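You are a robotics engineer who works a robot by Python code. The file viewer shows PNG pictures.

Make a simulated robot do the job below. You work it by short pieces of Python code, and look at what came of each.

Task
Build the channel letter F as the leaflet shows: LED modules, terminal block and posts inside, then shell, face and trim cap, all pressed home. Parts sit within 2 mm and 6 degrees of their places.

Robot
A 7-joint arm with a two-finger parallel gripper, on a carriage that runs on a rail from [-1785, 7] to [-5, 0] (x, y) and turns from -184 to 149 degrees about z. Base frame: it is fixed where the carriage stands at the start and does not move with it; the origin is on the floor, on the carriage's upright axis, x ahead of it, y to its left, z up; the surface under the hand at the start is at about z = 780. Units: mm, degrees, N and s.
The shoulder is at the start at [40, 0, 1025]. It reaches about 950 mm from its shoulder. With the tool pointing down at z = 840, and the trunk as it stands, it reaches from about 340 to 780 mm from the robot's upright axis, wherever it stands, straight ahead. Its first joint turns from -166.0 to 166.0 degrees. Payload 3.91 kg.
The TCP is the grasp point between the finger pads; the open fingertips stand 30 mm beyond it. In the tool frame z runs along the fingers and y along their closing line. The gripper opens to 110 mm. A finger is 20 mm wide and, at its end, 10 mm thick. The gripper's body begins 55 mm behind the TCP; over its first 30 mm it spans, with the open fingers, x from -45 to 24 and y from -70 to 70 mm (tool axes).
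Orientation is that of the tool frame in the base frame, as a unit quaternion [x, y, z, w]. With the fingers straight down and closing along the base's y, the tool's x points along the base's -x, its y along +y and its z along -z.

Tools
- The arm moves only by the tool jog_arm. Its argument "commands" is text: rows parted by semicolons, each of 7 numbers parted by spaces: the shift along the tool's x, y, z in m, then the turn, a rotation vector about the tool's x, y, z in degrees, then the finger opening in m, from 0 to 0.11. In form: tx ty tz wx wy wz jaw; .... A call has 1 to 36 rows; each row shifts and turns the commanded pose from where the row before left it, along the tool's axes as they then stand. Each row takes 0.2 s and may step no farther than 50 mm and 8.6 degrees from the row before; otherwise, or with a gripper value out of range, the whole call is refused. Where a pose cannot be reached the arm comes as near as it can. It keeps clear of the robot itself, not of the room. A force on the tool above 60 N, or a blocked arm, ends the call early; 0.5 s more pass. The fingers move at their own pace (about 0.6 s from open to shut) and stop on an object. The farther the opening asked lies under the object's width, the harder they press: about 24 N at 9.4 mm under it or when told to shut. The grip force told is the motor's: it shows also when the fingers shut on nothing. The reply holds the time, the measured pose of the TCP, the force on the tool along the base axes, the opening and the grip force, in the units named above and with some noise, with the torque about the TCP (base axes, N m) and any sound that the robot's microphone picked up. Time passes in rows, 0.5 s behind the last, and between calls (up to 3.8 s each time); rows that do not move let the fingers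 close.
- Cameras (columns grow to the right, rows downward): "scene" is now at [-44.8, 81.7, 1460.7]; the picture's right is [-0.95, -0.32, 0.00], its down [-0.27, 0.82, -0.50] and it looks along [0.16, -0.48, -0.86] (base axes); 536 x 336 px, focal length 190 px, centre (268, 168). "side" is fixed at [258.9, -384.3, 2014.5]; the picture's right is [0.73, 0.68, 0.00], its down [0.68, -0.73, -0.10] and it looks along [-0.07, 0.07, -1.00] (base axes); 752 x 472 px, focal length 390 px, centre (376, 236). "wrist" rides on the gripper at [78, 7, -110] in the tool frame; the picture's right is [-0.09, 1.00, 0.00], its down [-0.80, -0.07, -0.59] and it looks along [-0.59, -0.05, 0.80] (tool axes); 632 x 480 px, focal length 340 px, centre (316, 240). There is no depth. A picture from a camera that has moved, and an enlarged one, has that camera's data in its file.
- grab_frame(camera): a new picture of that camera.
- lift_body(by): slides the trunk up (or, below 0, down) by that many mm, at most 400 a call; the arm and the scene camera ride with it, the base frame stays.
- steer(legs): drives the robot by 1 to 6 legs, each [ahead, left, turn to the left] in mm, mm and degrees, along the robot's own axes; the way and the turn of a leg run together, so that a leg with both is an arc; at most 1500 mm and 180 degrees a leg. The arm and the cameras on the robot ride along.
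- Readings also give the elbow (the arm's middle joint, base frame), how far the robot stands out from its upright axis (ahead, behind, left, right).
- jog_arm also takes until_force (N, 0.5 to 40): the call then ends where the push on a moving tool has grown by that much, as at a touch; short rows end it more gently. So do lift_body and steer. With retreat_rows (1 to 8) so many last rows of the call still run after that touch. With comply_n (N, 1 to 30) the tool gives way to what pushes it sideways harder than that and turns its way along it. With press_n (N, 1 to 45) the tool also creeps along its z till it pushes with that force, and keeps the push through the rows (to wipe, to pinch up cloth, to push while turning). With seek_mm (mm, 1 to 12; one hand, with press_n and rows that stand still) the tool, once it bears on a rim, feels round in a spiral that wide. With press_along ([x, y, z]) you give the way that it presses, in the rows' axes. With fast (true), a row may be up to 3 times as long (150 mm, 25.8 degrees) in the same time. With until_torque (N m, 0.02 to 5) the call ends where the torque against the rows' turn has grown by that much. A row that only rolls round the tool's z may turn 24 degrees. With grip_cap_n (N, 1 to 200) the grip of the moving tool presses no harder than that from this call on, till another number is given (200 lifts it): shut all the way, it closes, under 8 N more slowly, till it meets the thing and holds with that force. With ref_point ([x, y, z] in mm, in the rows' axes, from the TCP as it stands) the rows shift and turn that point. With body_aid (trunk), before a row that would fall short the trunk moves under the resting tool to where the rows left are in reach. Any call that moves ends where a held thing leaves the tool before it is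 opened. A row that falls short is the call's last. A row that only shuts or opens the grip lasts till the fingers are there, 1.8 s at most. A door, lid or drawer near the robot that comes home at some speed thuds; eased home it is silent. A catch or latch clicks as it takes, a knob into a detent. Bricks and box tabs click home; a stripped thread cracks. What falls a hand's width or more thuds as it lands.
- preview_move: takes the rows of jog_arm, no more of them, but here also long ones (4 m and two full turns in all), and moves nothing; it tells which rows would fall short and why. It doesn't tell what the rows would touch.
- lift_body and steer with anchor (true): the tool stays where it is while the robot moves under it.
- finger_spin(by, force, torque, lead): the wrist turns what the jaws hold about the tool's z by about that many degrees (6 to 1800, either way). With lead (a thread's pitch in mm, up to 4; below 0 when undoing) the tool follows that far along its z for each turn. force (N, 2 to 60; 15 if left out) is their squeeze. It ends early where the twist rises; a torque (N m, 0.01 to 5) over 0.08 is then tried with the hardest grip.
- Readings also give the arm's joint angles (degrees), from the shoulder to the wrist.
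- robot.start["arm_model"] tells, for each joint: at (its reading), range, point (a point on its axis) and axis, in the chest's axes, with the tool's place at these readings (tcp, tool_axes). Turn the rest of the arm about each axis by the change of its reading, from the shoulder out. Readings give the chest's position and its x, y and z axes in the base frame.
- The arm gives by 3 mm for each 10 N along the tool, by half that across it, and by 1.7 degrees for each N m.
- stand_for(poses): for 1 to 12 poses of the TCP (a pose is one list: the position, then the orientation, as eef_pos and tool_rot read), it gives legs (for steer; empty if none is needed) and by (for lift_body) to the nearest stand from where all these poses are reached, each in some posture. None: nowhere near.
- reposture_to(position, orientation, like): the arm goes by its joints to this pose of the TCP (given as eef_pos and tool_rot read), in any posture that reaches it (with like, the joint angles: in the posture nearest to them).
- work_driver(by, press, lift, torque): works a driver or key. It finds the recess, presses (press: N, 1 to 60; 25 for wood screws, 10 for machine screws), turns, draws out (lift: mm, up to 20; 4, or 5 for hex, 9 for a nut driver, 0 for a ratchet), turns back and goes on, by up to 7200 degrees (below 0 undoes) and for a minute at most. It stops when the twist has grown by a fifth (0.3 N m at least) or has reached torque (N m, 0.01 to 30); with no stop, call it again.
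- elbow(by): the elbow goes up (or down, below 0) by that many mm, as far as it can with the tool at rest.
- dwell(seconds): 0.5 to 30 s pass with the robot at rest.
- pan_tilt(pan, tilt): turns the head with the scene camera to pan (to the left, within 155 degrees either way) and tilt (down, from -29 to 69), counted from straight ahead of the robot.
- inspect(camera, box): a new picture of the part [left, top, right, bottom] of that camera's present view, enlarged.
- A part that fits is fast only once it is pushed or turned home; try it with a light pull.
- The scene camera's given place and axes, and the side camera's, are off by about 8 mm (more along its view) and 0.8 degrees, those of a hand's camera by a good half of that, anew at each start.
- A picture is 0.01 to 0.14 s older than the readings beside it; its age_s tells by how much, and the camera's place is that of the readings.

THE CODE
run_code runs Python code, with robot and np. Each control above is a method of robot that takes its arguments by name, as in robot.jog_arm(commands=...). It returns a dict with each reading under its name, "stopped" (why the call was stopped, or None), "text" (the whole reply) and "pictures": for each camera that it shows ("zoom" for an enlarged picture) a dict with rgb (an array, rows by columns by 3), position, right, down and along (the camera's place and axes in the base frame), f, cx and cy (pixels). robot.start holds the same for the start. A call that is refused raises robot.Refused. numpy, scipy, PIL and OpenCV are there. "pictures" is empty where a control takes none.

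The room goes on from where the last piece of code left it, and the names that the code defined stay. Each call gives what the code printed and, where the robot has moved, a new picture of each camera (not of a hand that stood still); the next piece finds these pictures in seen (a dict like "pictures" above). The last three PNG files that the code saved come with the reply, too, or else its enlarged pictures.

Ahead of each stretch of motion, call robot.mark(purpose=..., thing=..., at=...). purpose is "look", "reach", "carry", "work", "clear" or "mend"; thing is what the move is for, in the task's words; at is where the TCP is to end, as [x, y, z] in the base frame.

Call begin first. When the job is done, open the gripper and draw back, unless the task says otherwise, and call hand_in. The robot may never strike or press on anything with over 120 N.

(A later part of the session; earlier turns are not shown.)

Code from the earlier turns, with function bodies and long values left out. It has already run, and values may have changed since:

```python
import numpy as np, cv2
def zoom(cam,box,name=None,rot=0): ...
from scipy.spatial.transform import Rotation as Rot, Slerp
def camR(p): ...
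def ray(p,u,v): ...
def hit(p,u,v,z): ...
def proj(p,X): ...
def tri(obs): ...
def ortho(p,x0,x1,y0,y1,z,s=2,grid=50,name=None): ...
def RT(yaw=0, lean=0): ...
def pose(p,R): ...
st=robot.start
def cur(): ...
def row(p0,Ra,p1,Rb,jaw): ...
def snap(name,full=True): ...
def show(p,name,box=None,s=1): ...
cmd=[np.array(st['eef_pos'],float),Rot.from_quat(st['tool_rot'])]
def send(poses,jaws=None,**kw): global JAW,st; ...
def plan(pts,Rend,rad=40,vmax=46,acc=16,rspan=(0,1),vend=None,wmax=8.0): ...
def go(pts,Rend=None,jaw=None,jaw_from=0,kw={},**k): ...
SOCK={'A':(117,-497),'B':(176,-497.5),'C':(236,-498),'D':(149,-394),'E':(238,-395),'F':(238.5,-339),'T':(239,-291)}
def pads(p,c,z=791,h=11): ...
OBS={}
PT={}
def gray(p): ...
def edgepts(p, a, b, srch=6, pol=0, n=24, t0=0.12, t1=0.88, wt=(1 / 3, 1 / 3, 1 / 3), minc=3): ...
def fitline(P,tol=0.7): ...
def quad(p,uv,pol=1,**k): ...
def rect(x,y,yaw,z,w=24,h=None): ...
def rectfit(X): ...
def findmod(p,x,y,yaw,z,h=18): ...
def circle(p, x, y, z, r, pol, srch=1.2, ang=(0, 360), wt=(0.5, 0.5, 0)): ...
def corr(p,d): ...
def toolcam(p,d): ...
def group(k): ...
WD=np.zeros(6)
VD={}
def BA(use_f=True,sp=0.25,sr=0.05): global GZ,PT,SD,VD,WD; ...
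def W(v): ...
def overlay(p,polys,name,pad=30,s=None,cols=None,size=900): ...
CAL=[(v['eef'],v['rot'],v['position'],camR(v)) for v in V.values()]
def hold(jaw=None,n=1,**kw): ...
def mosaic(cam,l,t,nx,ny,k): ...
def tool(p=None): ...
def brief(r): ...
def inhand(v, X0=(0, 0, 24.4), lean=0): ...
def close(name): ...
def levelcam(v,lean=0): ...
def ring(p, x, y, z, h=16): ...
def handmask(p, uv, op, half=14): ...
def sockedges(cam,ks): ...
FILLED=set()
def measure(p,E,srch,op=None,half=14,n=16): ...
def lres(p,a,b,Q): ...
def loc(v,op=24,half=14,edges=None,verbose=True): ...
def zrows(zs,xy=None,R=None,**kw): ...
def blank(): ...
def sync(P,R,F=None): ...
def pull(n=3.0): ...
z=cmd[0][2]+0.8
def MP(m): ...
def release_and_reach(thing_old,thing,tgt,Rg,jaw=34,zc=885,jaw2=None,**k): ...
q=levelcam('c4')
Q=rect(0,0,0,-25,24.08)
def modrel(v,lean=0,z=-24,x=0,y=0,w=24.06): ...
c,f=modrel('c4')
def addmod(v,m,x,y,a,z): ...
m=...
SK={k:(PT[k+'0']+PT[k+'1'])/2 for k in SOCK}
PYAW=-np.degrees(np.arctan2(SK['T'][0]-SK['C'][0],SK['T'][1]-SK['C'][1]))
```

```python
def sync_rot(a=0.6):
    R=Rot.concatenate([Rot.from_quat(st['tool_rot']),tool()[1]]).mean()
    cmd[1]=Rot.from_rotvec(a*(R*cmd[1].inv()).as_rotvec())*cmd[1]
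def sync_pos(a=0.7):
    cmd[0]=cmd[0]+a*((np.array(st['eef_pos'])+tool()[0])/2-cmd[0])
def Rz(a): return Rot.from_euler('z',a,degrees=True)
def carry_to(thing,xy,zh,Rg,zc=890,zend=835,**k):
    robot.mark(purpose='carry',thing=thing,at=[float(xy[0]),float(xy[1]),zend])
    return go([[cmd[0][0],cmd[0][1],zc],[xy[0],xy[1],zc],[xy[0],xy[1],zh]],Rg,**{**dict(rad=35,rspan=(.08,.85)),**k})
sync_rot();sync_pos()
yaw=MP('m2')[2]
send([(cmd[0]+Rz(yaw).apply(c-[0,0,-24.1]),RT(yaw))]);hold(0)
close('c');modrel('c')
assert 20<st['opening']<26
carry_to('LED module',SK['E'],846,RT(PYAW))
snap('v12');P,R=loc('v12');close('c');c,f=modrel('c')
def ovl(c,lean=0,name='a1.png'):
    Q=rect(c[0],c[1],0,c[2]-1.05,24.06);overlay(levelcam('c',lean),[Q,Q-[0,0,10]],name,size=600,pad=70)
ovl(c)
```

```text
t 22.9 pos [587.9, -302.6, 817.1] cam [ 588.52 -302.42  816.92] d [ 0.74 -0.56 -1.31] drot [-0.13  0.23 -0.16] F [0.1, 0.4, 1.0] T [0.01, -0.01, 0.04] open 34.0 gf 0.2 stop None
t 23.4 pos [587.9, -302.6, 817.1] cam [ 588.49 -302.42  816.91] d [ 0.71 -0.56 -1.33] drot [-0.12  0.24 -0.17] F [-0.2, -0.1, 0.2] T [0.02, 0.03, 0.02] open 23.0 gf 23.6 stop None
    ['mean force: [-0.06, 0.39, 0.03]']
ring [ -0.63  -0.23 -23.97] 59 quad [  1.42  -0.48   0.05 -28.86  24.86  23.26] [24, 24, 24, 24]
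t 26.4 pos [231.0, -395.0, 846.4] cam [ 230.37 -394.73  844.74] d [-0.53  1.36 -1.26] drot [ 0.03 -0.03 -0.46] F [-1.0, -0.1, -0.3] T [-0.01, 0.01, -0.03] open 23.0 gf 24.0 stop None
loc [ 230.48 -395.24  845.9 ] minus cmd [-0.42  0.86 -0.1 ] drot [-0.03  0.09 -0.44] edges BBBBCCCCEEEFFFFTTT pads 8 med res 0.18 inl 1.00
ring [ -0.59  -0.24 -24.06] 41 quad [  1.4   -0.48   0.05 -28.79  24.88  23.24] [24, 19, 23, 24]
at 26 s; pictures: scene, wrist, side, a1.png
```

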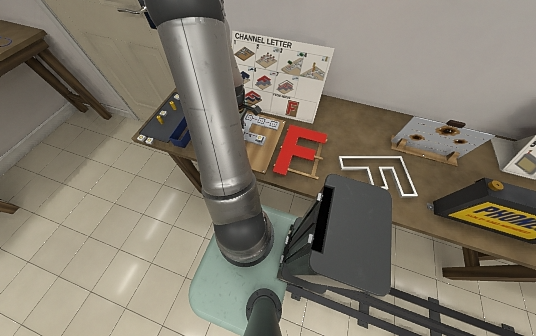

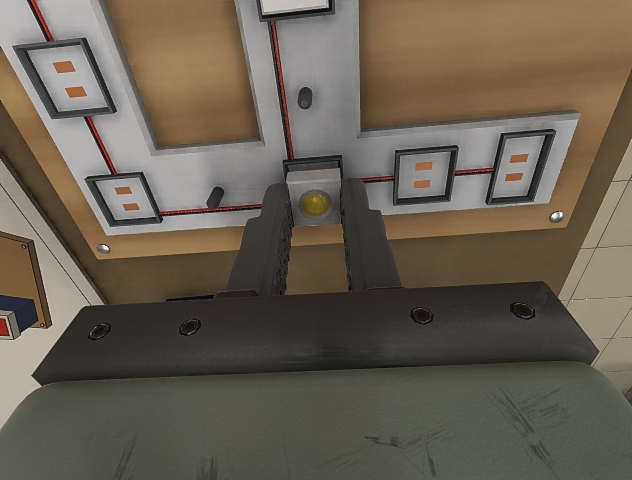

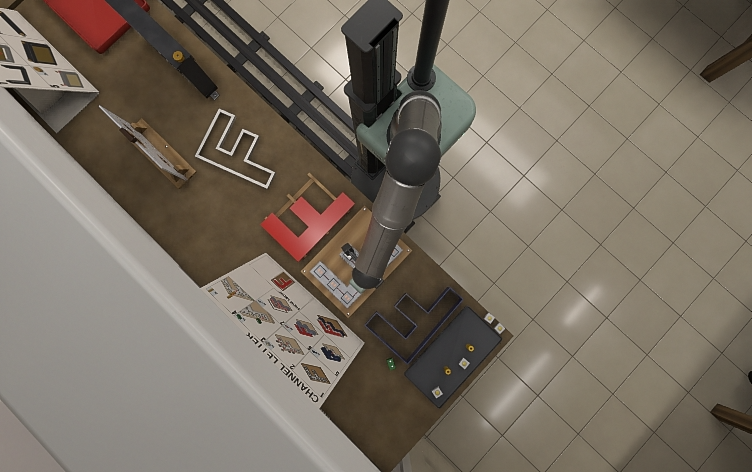

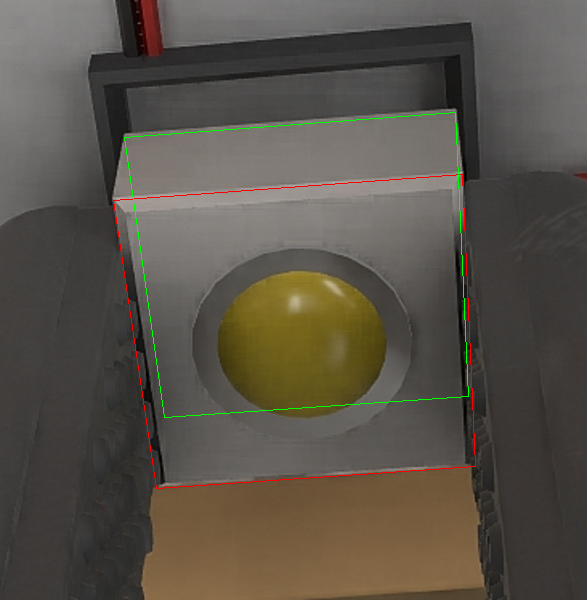

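```python
def pull(extra=0.55):
    F=st['mean force'][2];z=cmd[0][2];up=0.372*F+extra
    return zrows([z+0.7*up,z+up,z+up,z+up])
def seat(k,c,P,R,thing='LED module',H=12.25,lean=0,dyaw=0,over=6):
    sync(P,R);Rg=RT(PYAW-dyaw,lean);t=SK[k]+[0,0,H]-Rz(PYAW-dyaw).apply(c);z=t[2]
    robot.mark(purpose='work',thing=thing,at=[float(a) for a in t]);print('target',t)
    zrows([z+6,z+3,z+.5,z-2,z-over+1.5,z-over,z-over,z-over],t[:2],Rg,until_force=28)
    snap('s');P,R=loc('s');print('part at',P+Rz(PYAW-dyaw).apply(c)-SK[k]-[0,0,H])
    if 'snap' in st['text'] and not st['stopped']: pull()
    return P,R
seat('E',c,P,R);close('c');ovl(c)
```

```text
target [ 231.49 -395.86  834.82]
t 28.2 pos [231.5, -396.1, 834.2] cam [ 230.81 -396.48  834.01] d [-0.68 -0.63  5.19] drot [-0.    0.14  0.12] F [-1.5, 4.5, 13.8] T [0.06, 0.07, 0.04] open 23.0 gf 23.8 stop None
    ['mean force: [-1.19, 4.57, 14.0]', 'heard: snap']
loc [ 232.08 -395.94  834.2 ] minus cmd [ 0.58 -0.09  5.39] drot [-0.08  0.14  0.06] edges BBBBCCCCEFFFFTTT pads 8 med res 0.19 inl 1.00
part at [ 0.58 -0.09 -0.61]
t 29.1 pos [231.5, -396.1, 834.2] cam [ 230.91 -396.45  834.  ] d [-0.58 -0.6  -0.57] drot [0.01 0.14 0.13] F [-0.9, 3.0, -0.1] T [-0.02, 0.01, 0.0] open 23.0 gf 23.8 stop None
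    ['mean force: [-1.25, 3.0, 0.16]']
at 29 s; pictures: scene, wrist, side, a1.png
```

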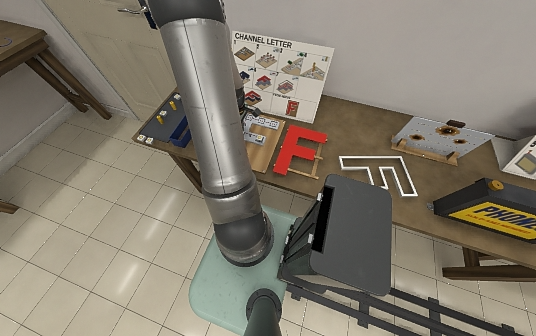

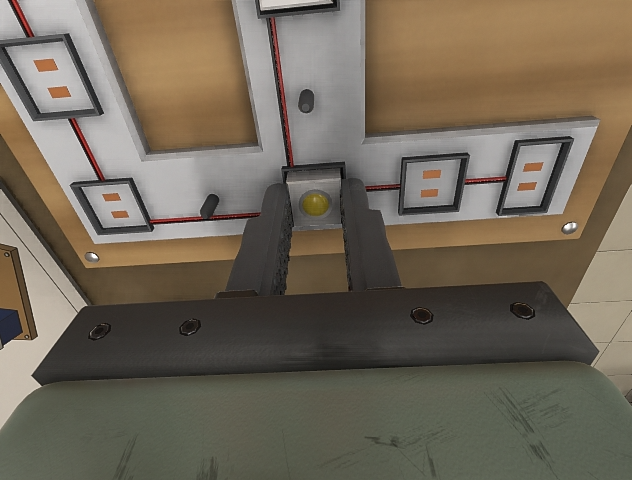

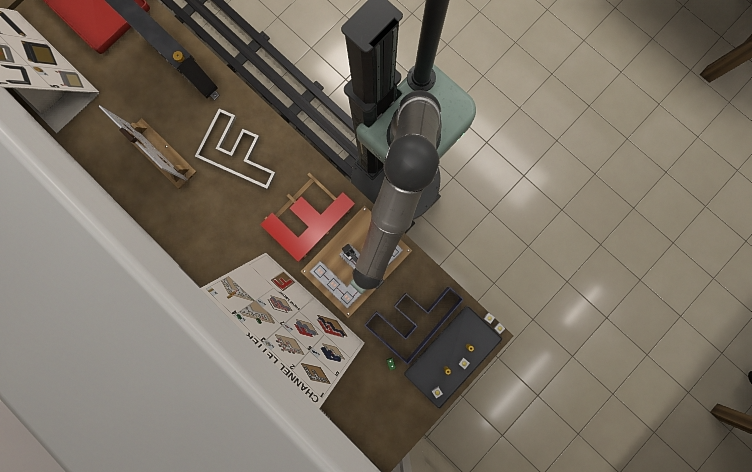

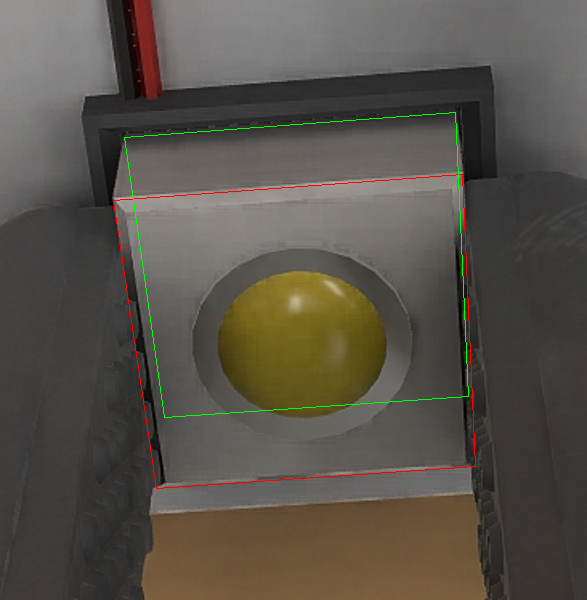

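```python
def pull_more(goal=2.3,tries=2):
    for i in range(tries):
        F=st['mean force'][2]
        if F<-1.3 or 'pop' in st['text']: break
        z=cmd[0][2]+min(0.9,0.28*(F+goal));zrows([z,z,z])
    return st['mean force'][2]<-1.0 and 'pop' not in st['text']
assert pull_more()
def addpads(v):
    for k in SK:
        if k not in FILLED:
            for i,uv in enumerate(pads(W(v),SK[k],SK[k][2])): OBS[k+str(i)][v]=uv
addpads('v12');FILLED.add('E')
def modrel(v,lean=0,z=-24,x=0,y=0):
    q=levelcam(v,lean);c,r,n=ring(q,x,y,z);o=q['position'];c=o+(c-o)*7.85/r
    Q=rect(c[0],c[1],0,c[2]-1.05,24.06);an=[]
    for a,b in((0,3),(1,2)):
        try:
            E=fitline(edgepts(q,*proj(q,Q[[a,b]]),srch=5))[1];X=np.array([hit(q,*e,Q[0,2]) for e in E]);k,x0=np.polyfit(X[:,1]-c[1],X[:,0],1);an.append([-np.degrees(np.arctan(k)),x0-Q[a,0],len(E)])
        except Exception: pass
    an=np.array(an);print('ring',c,n,'edges (yaw,dx,n)',an.ravel());return c,(an[:,0].mean() if len(an) else 0.)
m=MP('m3');print(m)
release_and_reach('LED module','LED module',[m[0],m[1],830],RT(m[2]),jaw=32)
snap('v13');close('c');c,a=modrel('c',z=-36);ovl(c)
```

```text
t 29.8 pos [231.5, -396.1, 834.2] cam [ 230.91 -396.44  834.  ] d [-0.59 -0.58 -1.26] drot [0.02 0.14 0.13] F [-1.0, 1.9, -2.2] T [-0.06, 0.0, -0.02] open 23.0 gf 23.5 stop None
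    ['mean force: [-0.52, 2.19, -2.28]']
[ 625.85 -395.61    3.82  792.72   24.05   24.06]
t 30.6 pos [232.4, -397.0, 834.5] cam [ 233.56 -397.26  834.63] d [ 2.07 -1.4  -0.64] drot [ 0.01 -0.09  0.13] F [0.7, -0.5, 0.1] T [-0.04, 0.03, 0.0] open 32.0 gf 0.0 stop None
    ['mean force: [-0.35, 1.33, -1.5]']
t 33.9 pos [624.8, -395.2, 830.6] cam [ 625.46 -395.19  830.37] d [-0.39  0.42  0.37] drot [ 0.11 -0.2   0.19] F [-0.3, 0.3, 0.7] T [0.0, 0.01, 0.0] open 32.0 gf 0.1 stop None
ring [  0.71  -1.06 -37.23] 51 edges (yaw,dx,n) [-0.19 -0.2  24.   -0.24 -0.11 24.  ]
at 34 s; pictures: scene, wrist, side, a1.png
```

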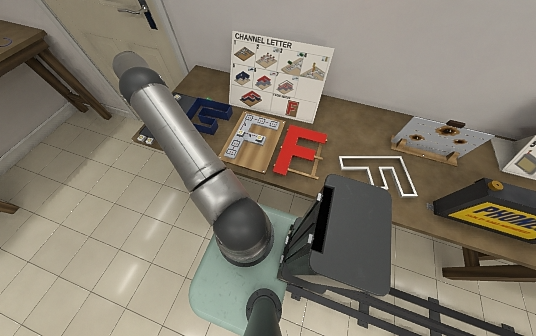

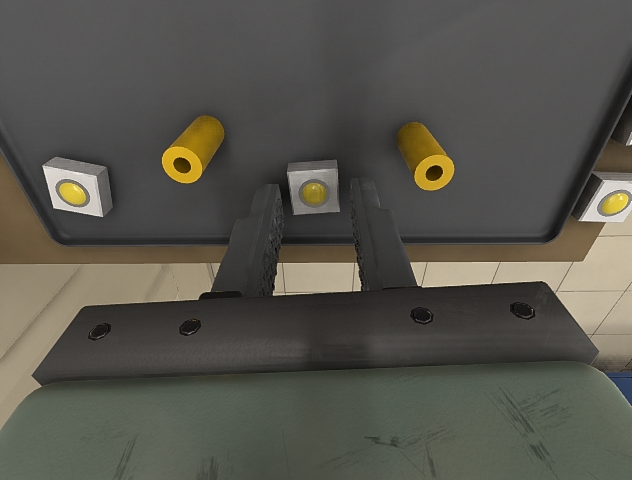

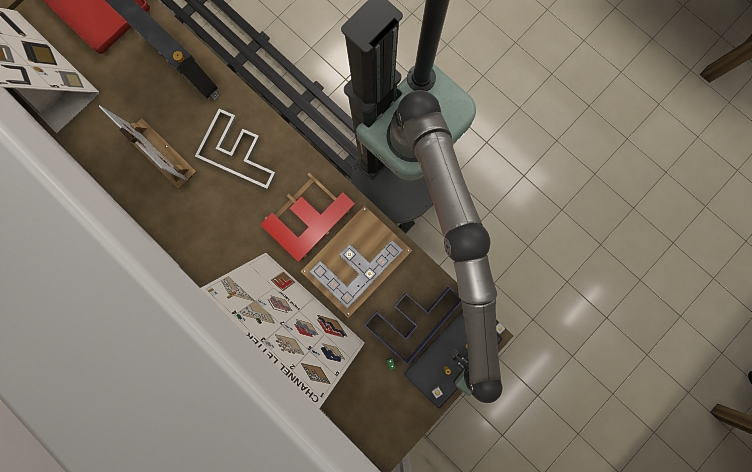

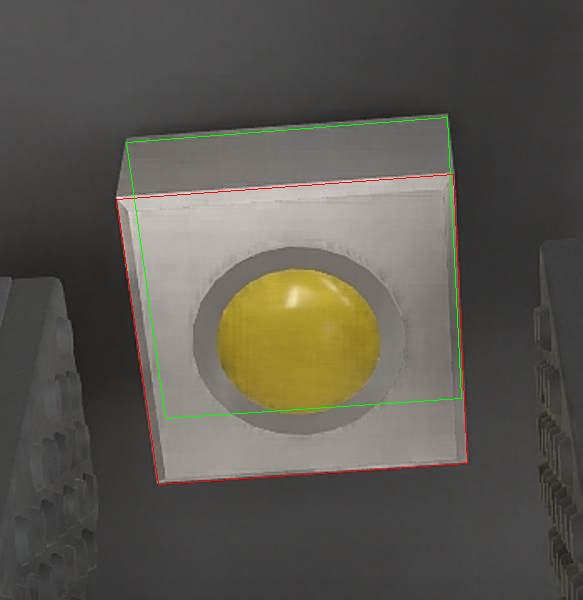

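```python
for m in('m3','m4'):
    try: addmod('v13',m,*(MP(m)[:4] if m!='m4' else (624,-515,-14,792.7)))
    except Exception as e: print(m,e)
def addpost(v,k):
    p=W(v);c_,r,n=circle(p,*PT[k],3.3,1,srch=2);print(v,k,c_,r,n)
    if n>50: OBS[k][v]=proj(p,c_)
addpost('v13','p1');addpost('v13','p2')
def grip_at(c,yaw,lean=0,want=(0,0,-24.1)):
    sync_rot();sync_pos();d=Rz(yaw).apply(c-np.array(want));p=cmd[0].copy();R=RT(yaw,lean)
    send([(p+d*[1,1,.45],R),(p+d*[1,1,.85],R),(p+d,R)]);hold(0)
grip_at(c,MP('m3')[2]);close('c');c,a=modrel('c')
assert 20<st['opening']<26 and -26.5<c[2]<-22.5
carry_to('LED module',SK['A'],846,RT(PYAW),zc=895)
snap('v14');P,R=loc('v14');close('c');c,a=modrel('c');ovl(c)
```

```text
v13 m3 [ 625.88 -396.13    3.76  792.72   24.09   24.08] [24, 24, 24, 24] True
v13 m4 [ 624.41 -515.    -13.86  792.7    24.03   24.03] [24, 24, 24, 24] True
v13 p1 [ 603.12 -349.01  819.79] 3.3250184163564644 60
v13 p2 [ 598.75 -446.11  819.79] 3.324140500424683 60
t 34.9 pos [627.2, -395.6, 817.5] cam [ 627.36 -395.24  816.6 ] d [ 1.24  1.1  -0.6 ] drot [ 0.15 -0.15  0.18] F [0.7, -0.1, -0.2] T [0.01, 0.01, 0.01] open 32.0 gf 0.0 stop None
t 35.4 pos [627.2, -395.9, 817.9] cam [ 626.68 -396.53  816.36] d [ 0.56 -0.19 -0.84] drot [0.04 0.1  0.11] F [0.3, -0.1, 0.3] T [0.01, 0.01, -0.03] open 23.0 gf 24.3 stop None
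    ['mean force: [-0.33, -0.07, 0.11]']
ring [ -0.77  -0.15 -23.05] 45 edges (yaw,dx,n) [-0.22 -0.21 24.   -0.21 -0.12 24.  ]
t 39.2 pos [114.9, -496.9, 846.0] cam [ 113.96 -496.64  845.18] d [ 0.44 -0.17 -0.82] drot [0.11 0.08 0.37] F [-1.0, -0.5, -0.5] T [0.04, 0.02, -0.02] open 23.0 gf 24.1 stop None
loc [ 114.29 -497.38  845.9 ] minus cmd [ 0.78 -0.91 -0.1 ] drot [0.04 0.12 0.35] edges AABBBDD pads 4 med res 0.08 inl 0.99
ring [ -2.58   0.11 -19.56] 37 edges (yaw,dx,n) [-0.19 -0.14 24.   -0.1  -0.61 17.  ]
at 39 s; pictures: scene, wrist, side, a1.png
```

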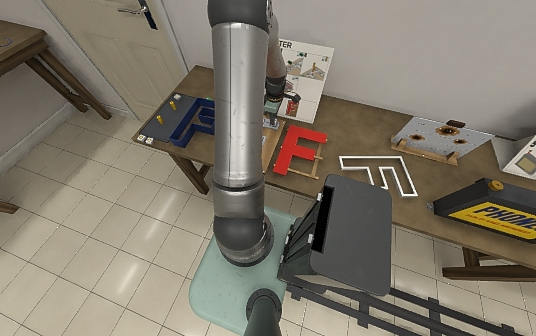

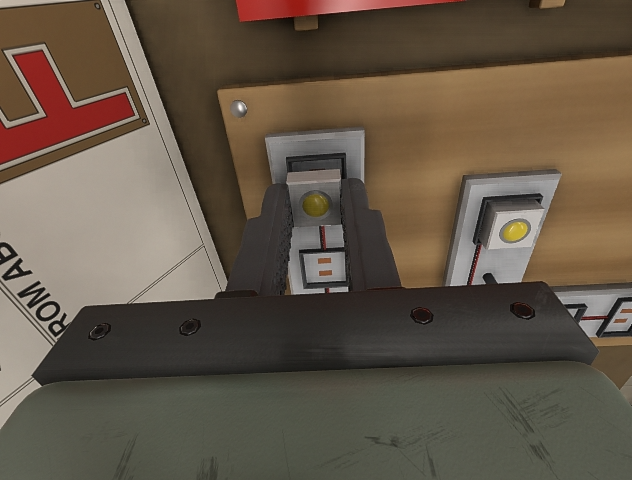

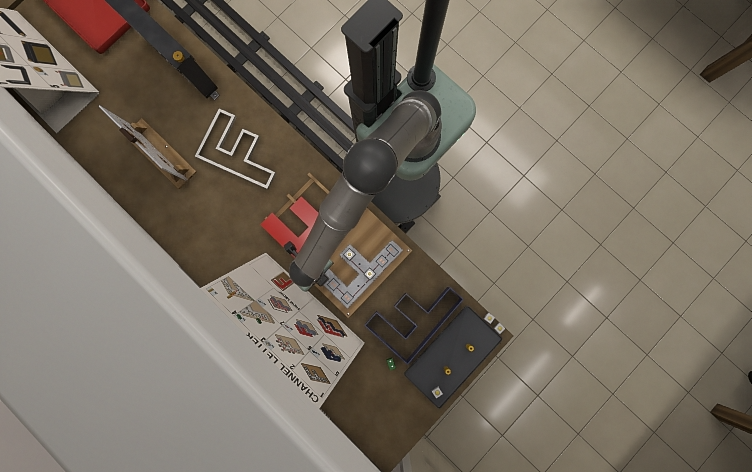

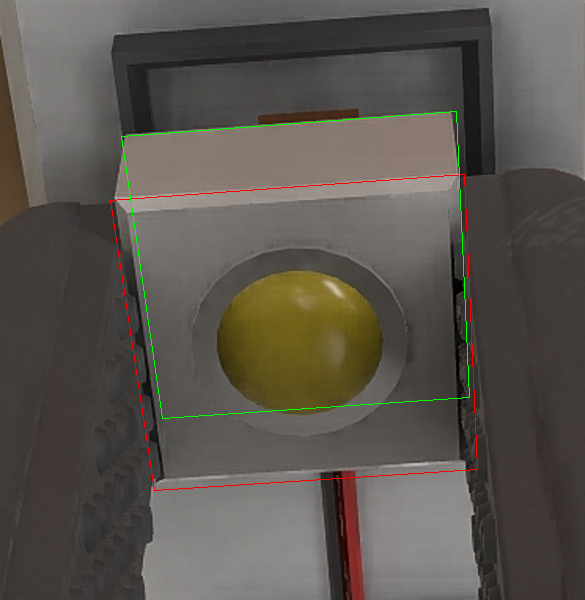

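```python
c=np.array([-0.9,-0.15,-23.1])
def pull(extra=1.0):
    F=st['mean force'][2];z=cmd[0][2];up=0.372*F+extra
    return zrows([z+0.7*up,z+up,z+up,z+up])
seat('A',c,P,R);print(pull_more() if st['mean force'][2]<3 else 'not seated');close('c');ovl(c)
```

```text
target [ 114.42 -496.32  833.85]
t 41.0 pos [113.9, -496.2, 833.1] cam [ 115.52 -496.74  831.97] d [ 1.11 -0.42  4.11] drot [ 0.1   0.02 -0.13] F [-0.3, 2.1, 13.0] T [0.07, -0.02, -0.01] open 23.0 gf 23.6 stop None
    ['mean force: [-0.15, 2.09, 13.18]']
loc [ 114.71 -496.61  833.62] minus cmd [ 0.3  -0.29  5.77] drot [ 0.05 -0.01 -0.09] edges ABBDD pads 2 med res 0.11 inl 1.00
part at [ 0.3  -0.29 -0.23]
not seated
at 41 s; pictures: scene, wrist, side, a1.png
```

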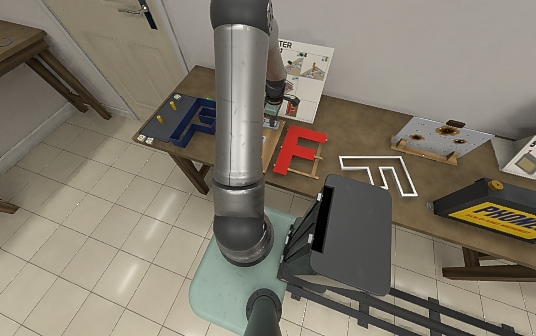

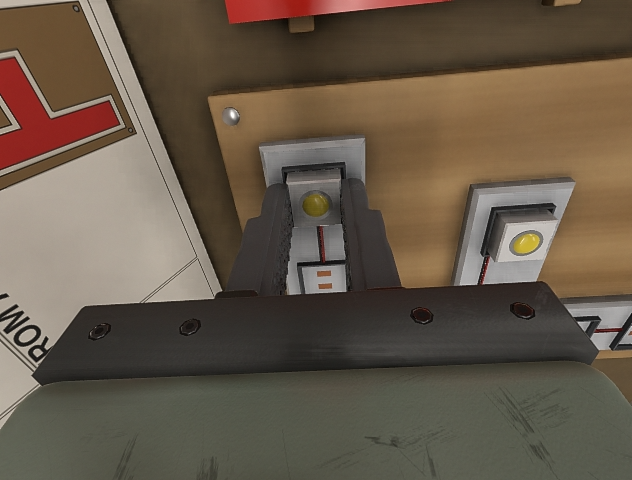

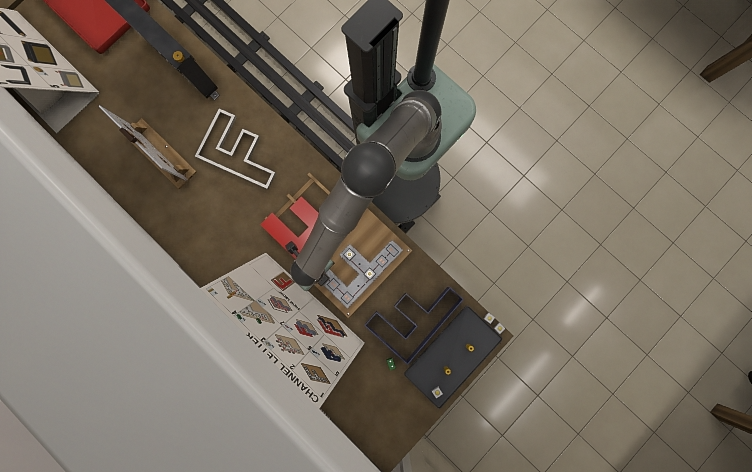

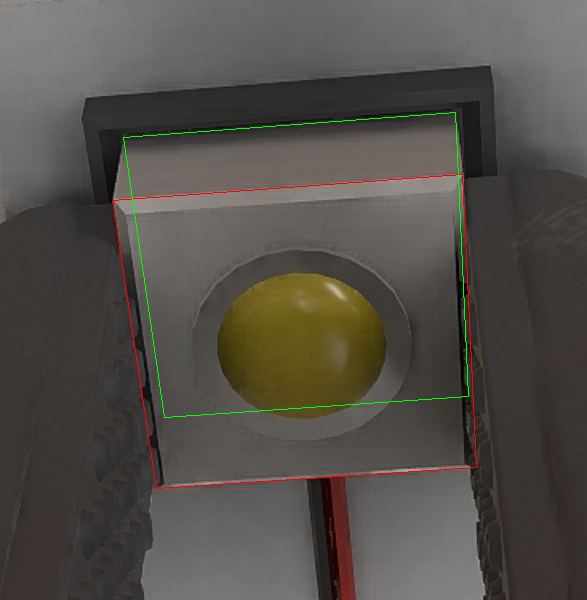

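```python
z=cmd[0][2]-1.8;zrows([z,z,z])
def pull(extra=0):
    F=st['mean force'][2];z=cmd[0][2];up=0.3*F+1.75+extra
    return zrows([z+0.7*up,z+up,z+up,z+up])
if 'snap' in st['text']:
    pull();print(pull_more())
close('c');ovl(c)
```

```text
t 41.7 pos [113.9, -496.2, 833.1] cam [ 115.57 -496.75  832.03] d [ 1.15 -0.43  5.98] drot [ 0.1   0.04 -0.13] F [-1.6, 2.2, 15.5] T [0.09, -0.01, 0.02] open 23.0 gf 23.9 stop None
    ['mean force: [-1.99, 1.58, 14.9]']
at 42 s; pictures: scene, wrist, side, a1.png
```

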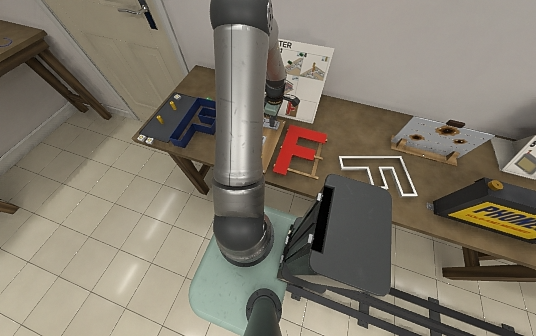

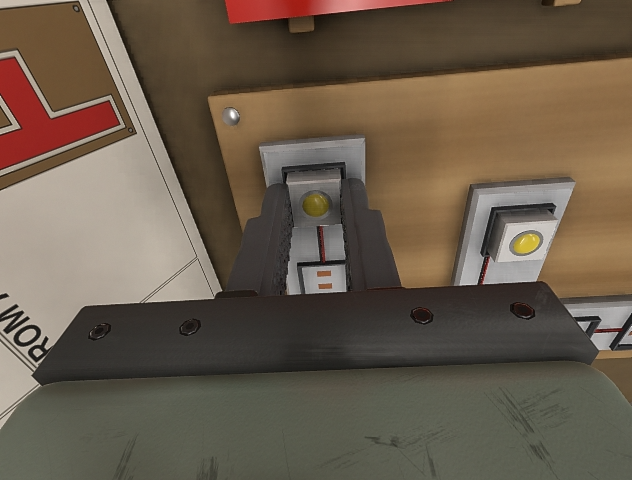

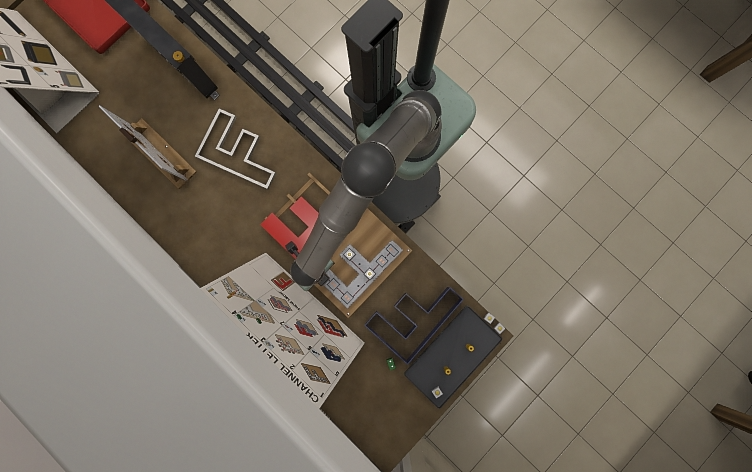

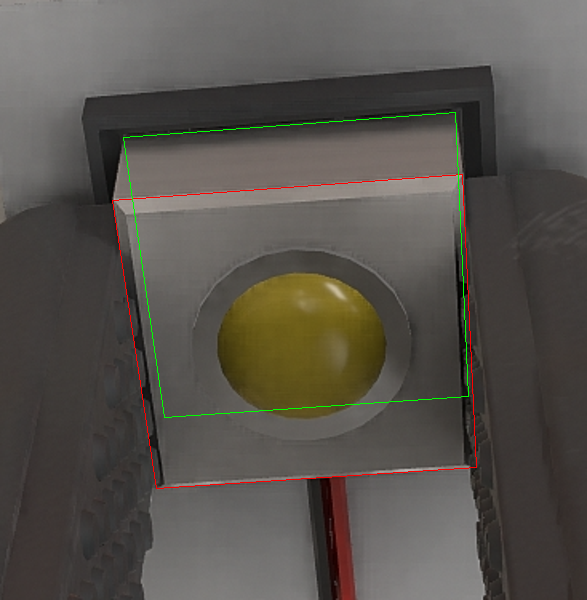

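```python
z=cmd[0][2]-2.2;zrows([z,z,z])
snap('s');P,R=loc('s');close('c');ovl(c)
```

```text
t 42.4 pos [113.9, -496.2, 833.1] cam [ 115.57 -496.77  832.03] d [ 1.16 -0.45  8.18] drot [ 0.09  0.04 -0.13] F [-2.8, 2.8, 22.7] T [0.12, -0.01, 0.02] open 23.0 gf 24.1 stop None
    ['mean force: [-2.21, 3.1, 22.65]']
loc [ 114.73 -496.6   833.61] minus cmd [ 0.31 -0.29  9.76] drot [ 0.04  0.02 -0.09] edges ABBDD pads 2 med res 0.11 inl 1.00
at 42 s; pictures: scene, wrist, side, a1.png
```

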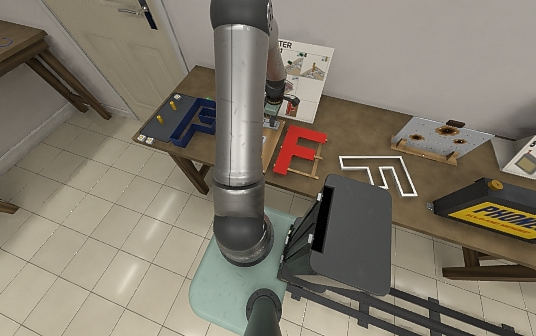

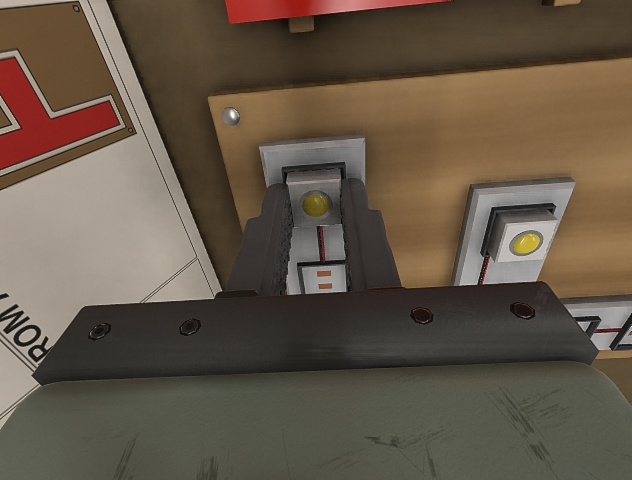

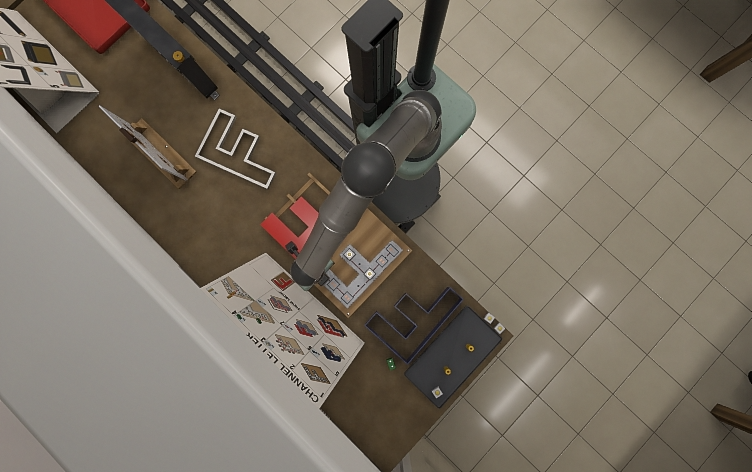

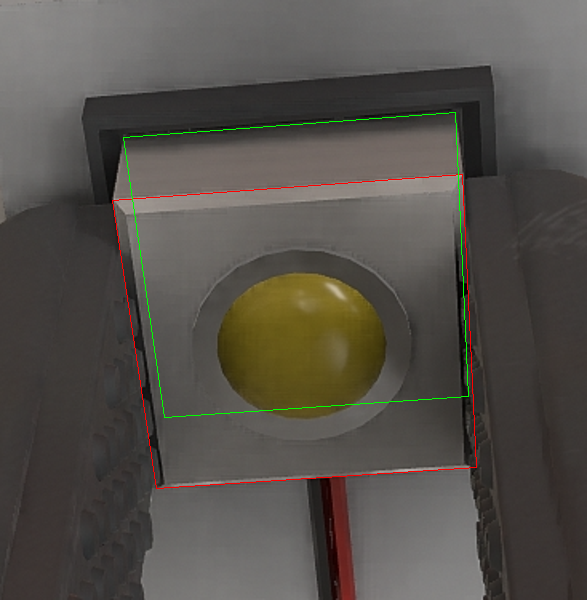

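```python
def pull_more(goal=2.2,tries=4):
    for i in range(tries):
        F=st['mean force'][2]
        if F<-1.3 or 'pop' in st['text']: break
        z=cmd[0][2]+min(2.0,0.28*(F+goal));zrows([z,z,z])
    return st['mean force'][2]<-1.0 and 'pop' not in st['text']
pull(-0.9);print(pull_more(tries=2))
snap('s');P,R=loc('s');close('c');ovl(c)
```

```text
t 43.3 pos [113.8, -495.7, 833.1] cam [ 115.43 -496.28  831.97] d [1.01 0.04 0.47] drot [ 0.09  0.01 -0.15] F [0.5, -1.4, 1.9] T [-0.02, -0.02, -0.02] open 23.0 gf 24.3 stop None
    ['mean force: [0.52, -1.51, 2.54]']
t 44.0 pos [113.8, -495.7, 833.1] cam [ 115.39 -496.22  832.07] d [ 0.97  0.1  -0.76] drot [ 0.14  0.09 -0.1 ] F [0.6, -0.6, -0.4] T [-0.03, -0.02, 0.03] open 23.0 gf 24.0 stop None
    ['mean force: [0.01, -1.25, -0.19]']
t 44.7 pos [113.8, -495.7, 833.2] cam [ 115.37 -496.32  832.05] d [ 0.95  0.   -1.34] drot [ 0.16  0.1  -0.12] F [-0.1, -1.2, -0.1] T [0.01, 0.0, -0.01] open 23.0 gf 23.7 stop None
    ['mean force: [0.33, 0.02, -0.34]']
False
loc [ 114.56 -496.13  833.68] minus cmd [0.14 0.19 0.3 ] drot [ 0.11  0.07 -0.08] edges ABBDD pads 2 med res 0.10 inl 1.00
at 45 s; pictures: scene, wrist, side, a1.png
```

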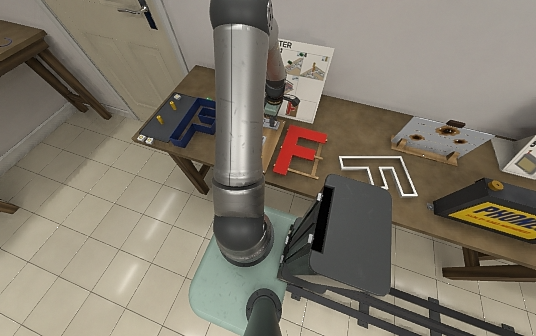

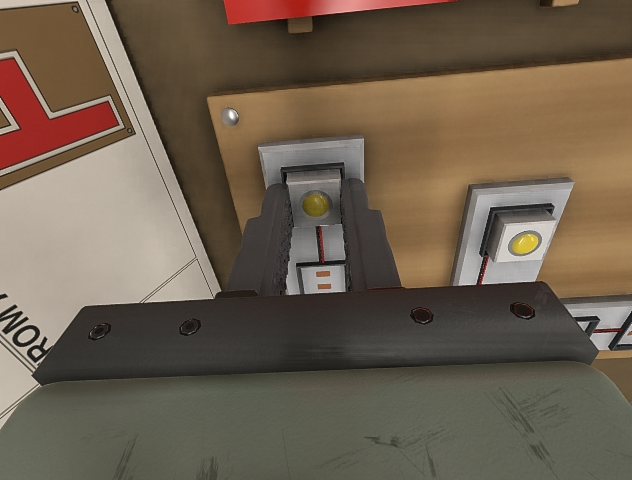

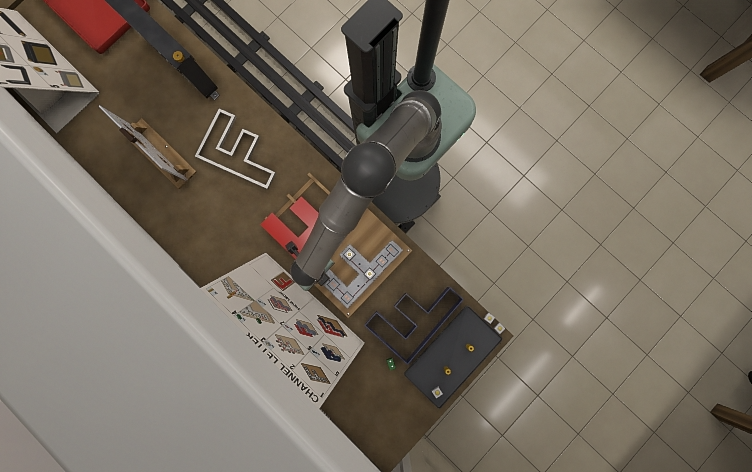

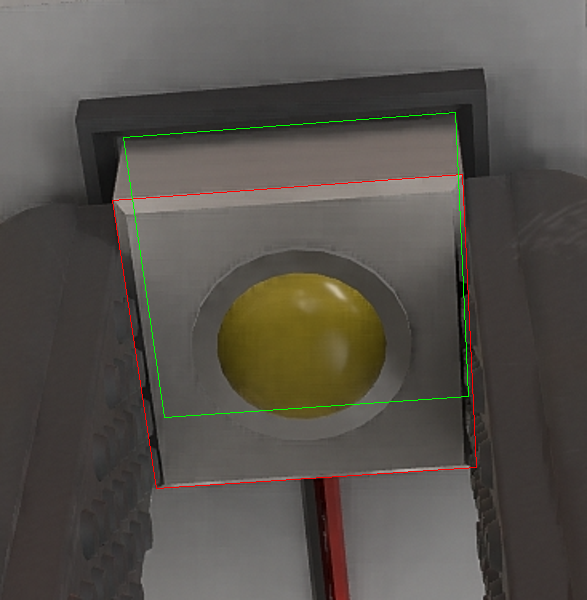

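```python
robot.mark(purpose='work',thing='LED module',at=[114.4,-496.3,833.7])
zrows([838,843,845])
snap('s');P,R=loc('s')
def seat(k,c,P,R,thing='LED module',H=12.1,lean=0,dyaw=0,over=7):
    sync(P,R);Rg=RT(PYAW-dyaw,lean);t=SK[k]+[0,0,H]-Rz(PYAW-dyaw).apply(c);z=t[2]
    robot.mark(purpose='work',thing=thing,at=[float(a) for a in t]);print('target',t)
    zrows([z+6,z+3,z+.5,z-2,z-over+2,z-over,z-over,z-over],t[:2],Rg,until_force=30)
    snap('s');P,R=loc('s');print('part at',P+Rz(PYAW-dyaw).apply(c)-SK[k]-[0,0,H])
    if 'snap' in st['text'] and not st['stopped']:
        pull(-0.4);ok=pull_more(tries=2);print('holds',ok);return ok
    return False
seat('A',c,P,R);close('c');ovl(c)
```

```text
t 45.6 pos [113.8, -496.4, 845.5] cam [ 114.66 -496.42  844.52] d [ 0.25 -0.1  -0.48] drot [ 0.13  0.05 -0.08] F [-0.1, -0.1, -0.4] T [0.02, 0.01, -0.01] open 23.0 gf 23.8 stop None
loc [ 114.54 -496.02  845.53] minus cmd [0.12 0.3  0.53] drot [ 0.04  0.1  -0.13] edges AAABBBDD pads 4 med res 0.10 inl 0.98
target [ 114.42 -496.32  833.7 ]
t 47.4 pos [114.6, -496.1, 833.7] cam [ 114.7  -497.1   833.33] d [ 0.28 -0.78  6.62] drot [ 0.08 -0.03 -0.15] F [-0.8, 2.6, 15.5] T [0.07, 0.02, 0.02] open 23.0 gf 23.7 stop None
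    ['mean force: [-0.48, 2.38, 15.36]']
loc [ 114.63 -496.43  833.6 ] minus cmd [ 0.22 -0.11  6.9 ] drot [ 0.04 -0.03 -0.1 ] edges ABBDD pads 2 med res 0.09 inl 1.00
part at [ 0.22 -0.11 -0.1 ]
at 47 s; pictures: scene, wrist, side, a1.png
```

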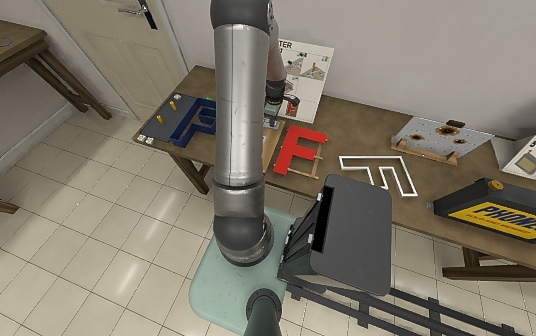

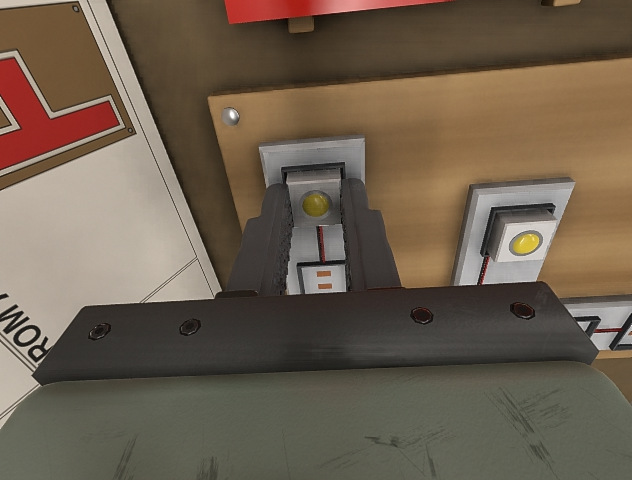

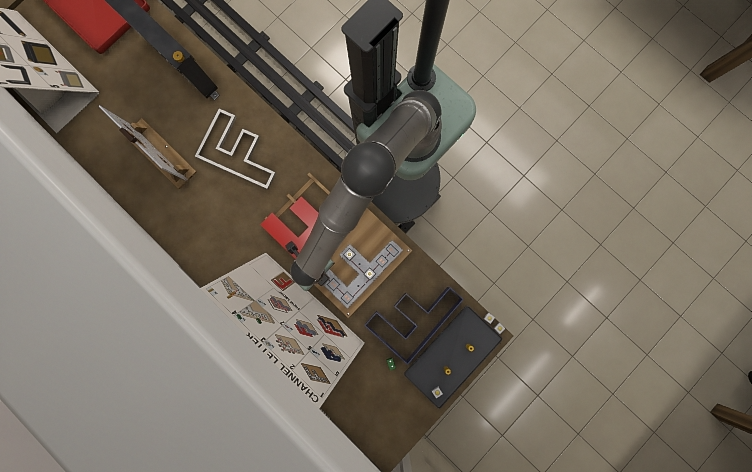

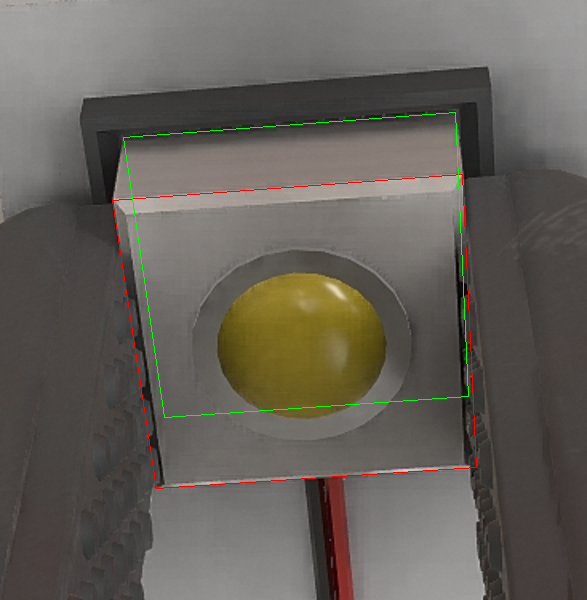

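```python
p=W('s');cc,r,n=ring(p,*SK['D'][:2],810.6);o=p['position'];print(cc,r,n,o+(cc-o)*7.85/r,SK['D'])
print(modrel('c'))
zs=zoom('wrist',[270,150,360,218]);zs=corr(zs,WD+VD['s'])
P,R=loc('s')
polys=[rect(*SK['A'][:2],PYAW,SK['A'][2]+dz,29.2) for dz in(0,3.5)]+[P+R.apply([[10,s*11.5,30],[10,s*21.5,30],[-10,s*21.5,30],[-10,s*11.5,30]]) for s in(-1,1)]
overlay(zs,polys,'a1.png',size=1100,pad=10)
zd=corr(zoom('wrist',[465,190,575,274]),WD+VD['s'])
overlay(zd,[rect(*SK['D'][:2],PYAW,SK['D'][2]+dz,w) for dz,w in((0,29.2),(3.5,29.2),(11,24))],'a2.png',size=900,pad=30);
```

```text
[ 144.12 -395.6   810.6 ] 7.997852122834089 46 [ 142.09 -397.31  813.08] [ 143.92 -395.75  798.5 ]
ring [ -2.21   0.09 -20.35] 38 edges (yaw,dx,n) [-0.04 -0.15 24.   -0.1  -0.55 24.  ]
(array([ -2.21,   0.09, -20.35]), np.float64(-0.07264935220688246))
loc [ 114.63 -496.43  833.6 ] minus cmd [ 0.22 -0.11  6.9 ] drot [ 0.04 -0.03 -0.1 ] edges ABBDD pads 2 med res 0.09 inl 1.00
at 47 s; pictures: a1.png, a2.png
```

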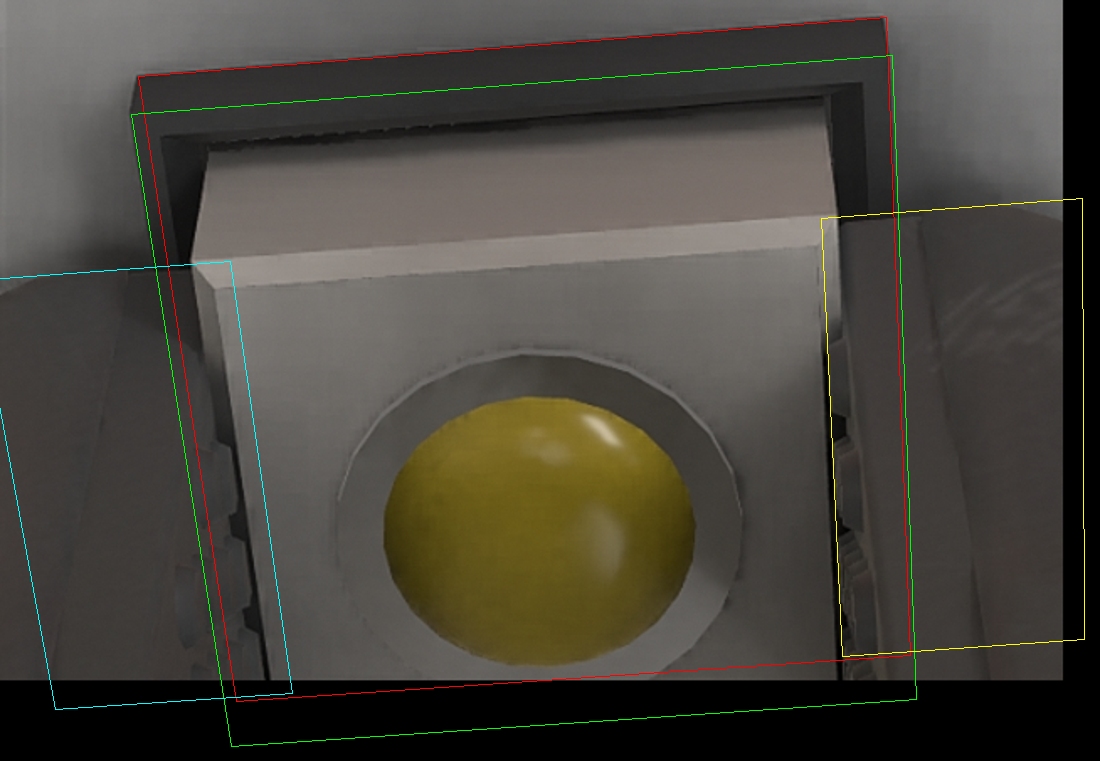

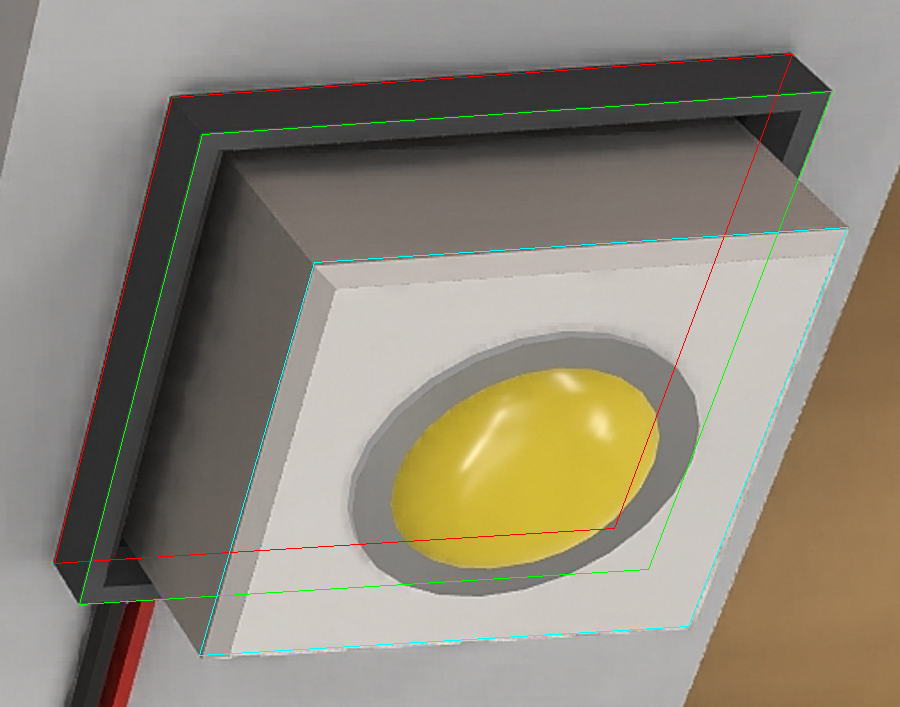

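```python
robot.mark(purpose='mend',thing='LED module',at=[114.4,-496.3,835.6])
xy=cmd[0][:2].copy();Rg=cmd[1]
send([(np.r_[xy,831],Rg),(np.r_[xy,832.6],Rg),(np.r_[xy,832.6],Rg),(np.r_[xy,835.3],Rg),(np.r_[xy,835.3],Rg)],[0,0,29,29,29])
snap('s');P,R=loc('s')
hold(0);close('c');c=np.array([-0.9,-0.15,-(P[2]-810.5)]);print(c);ovl(c)
```

```text
t 48.9 pos [113.8, -496.5, 835.3] cam [ 113.62 -496.32  833.75] d [-0.8  -0.   -1.55] drot [ 0.04 -0.04 -0.18] F [0.0, 0.9, -0.8] T [-0.03, 0.02, -0.03] open 29.2 gf 0.0 stop None
    ['heard: snap']
loc [ 114.67 -496.45  835.18] minus cmd [ 0.26 -0.14 -0.12] drot [ 0.   -0.02 -0.12] edges ABBDD pads 2 med res 0.09 inl 1.00
t 49.5 pos [113.8, -496.4, 835.5] cam [ 113.62 -496.25  833.85] d [-0.8   0.07 -1.45] drot [ 0.03 -0.04 -0.18] F [0.2, -0.6, 0.2] T [0.01, -0.01, -0.01] open 23.1 gf 24.2 stop None
    ['mean force: [0.19, -0.34, -0.41]']
[ -0.9   -0.15 -24.68]
at 50 s; pictures: scene, wrist, side, a1.png
```

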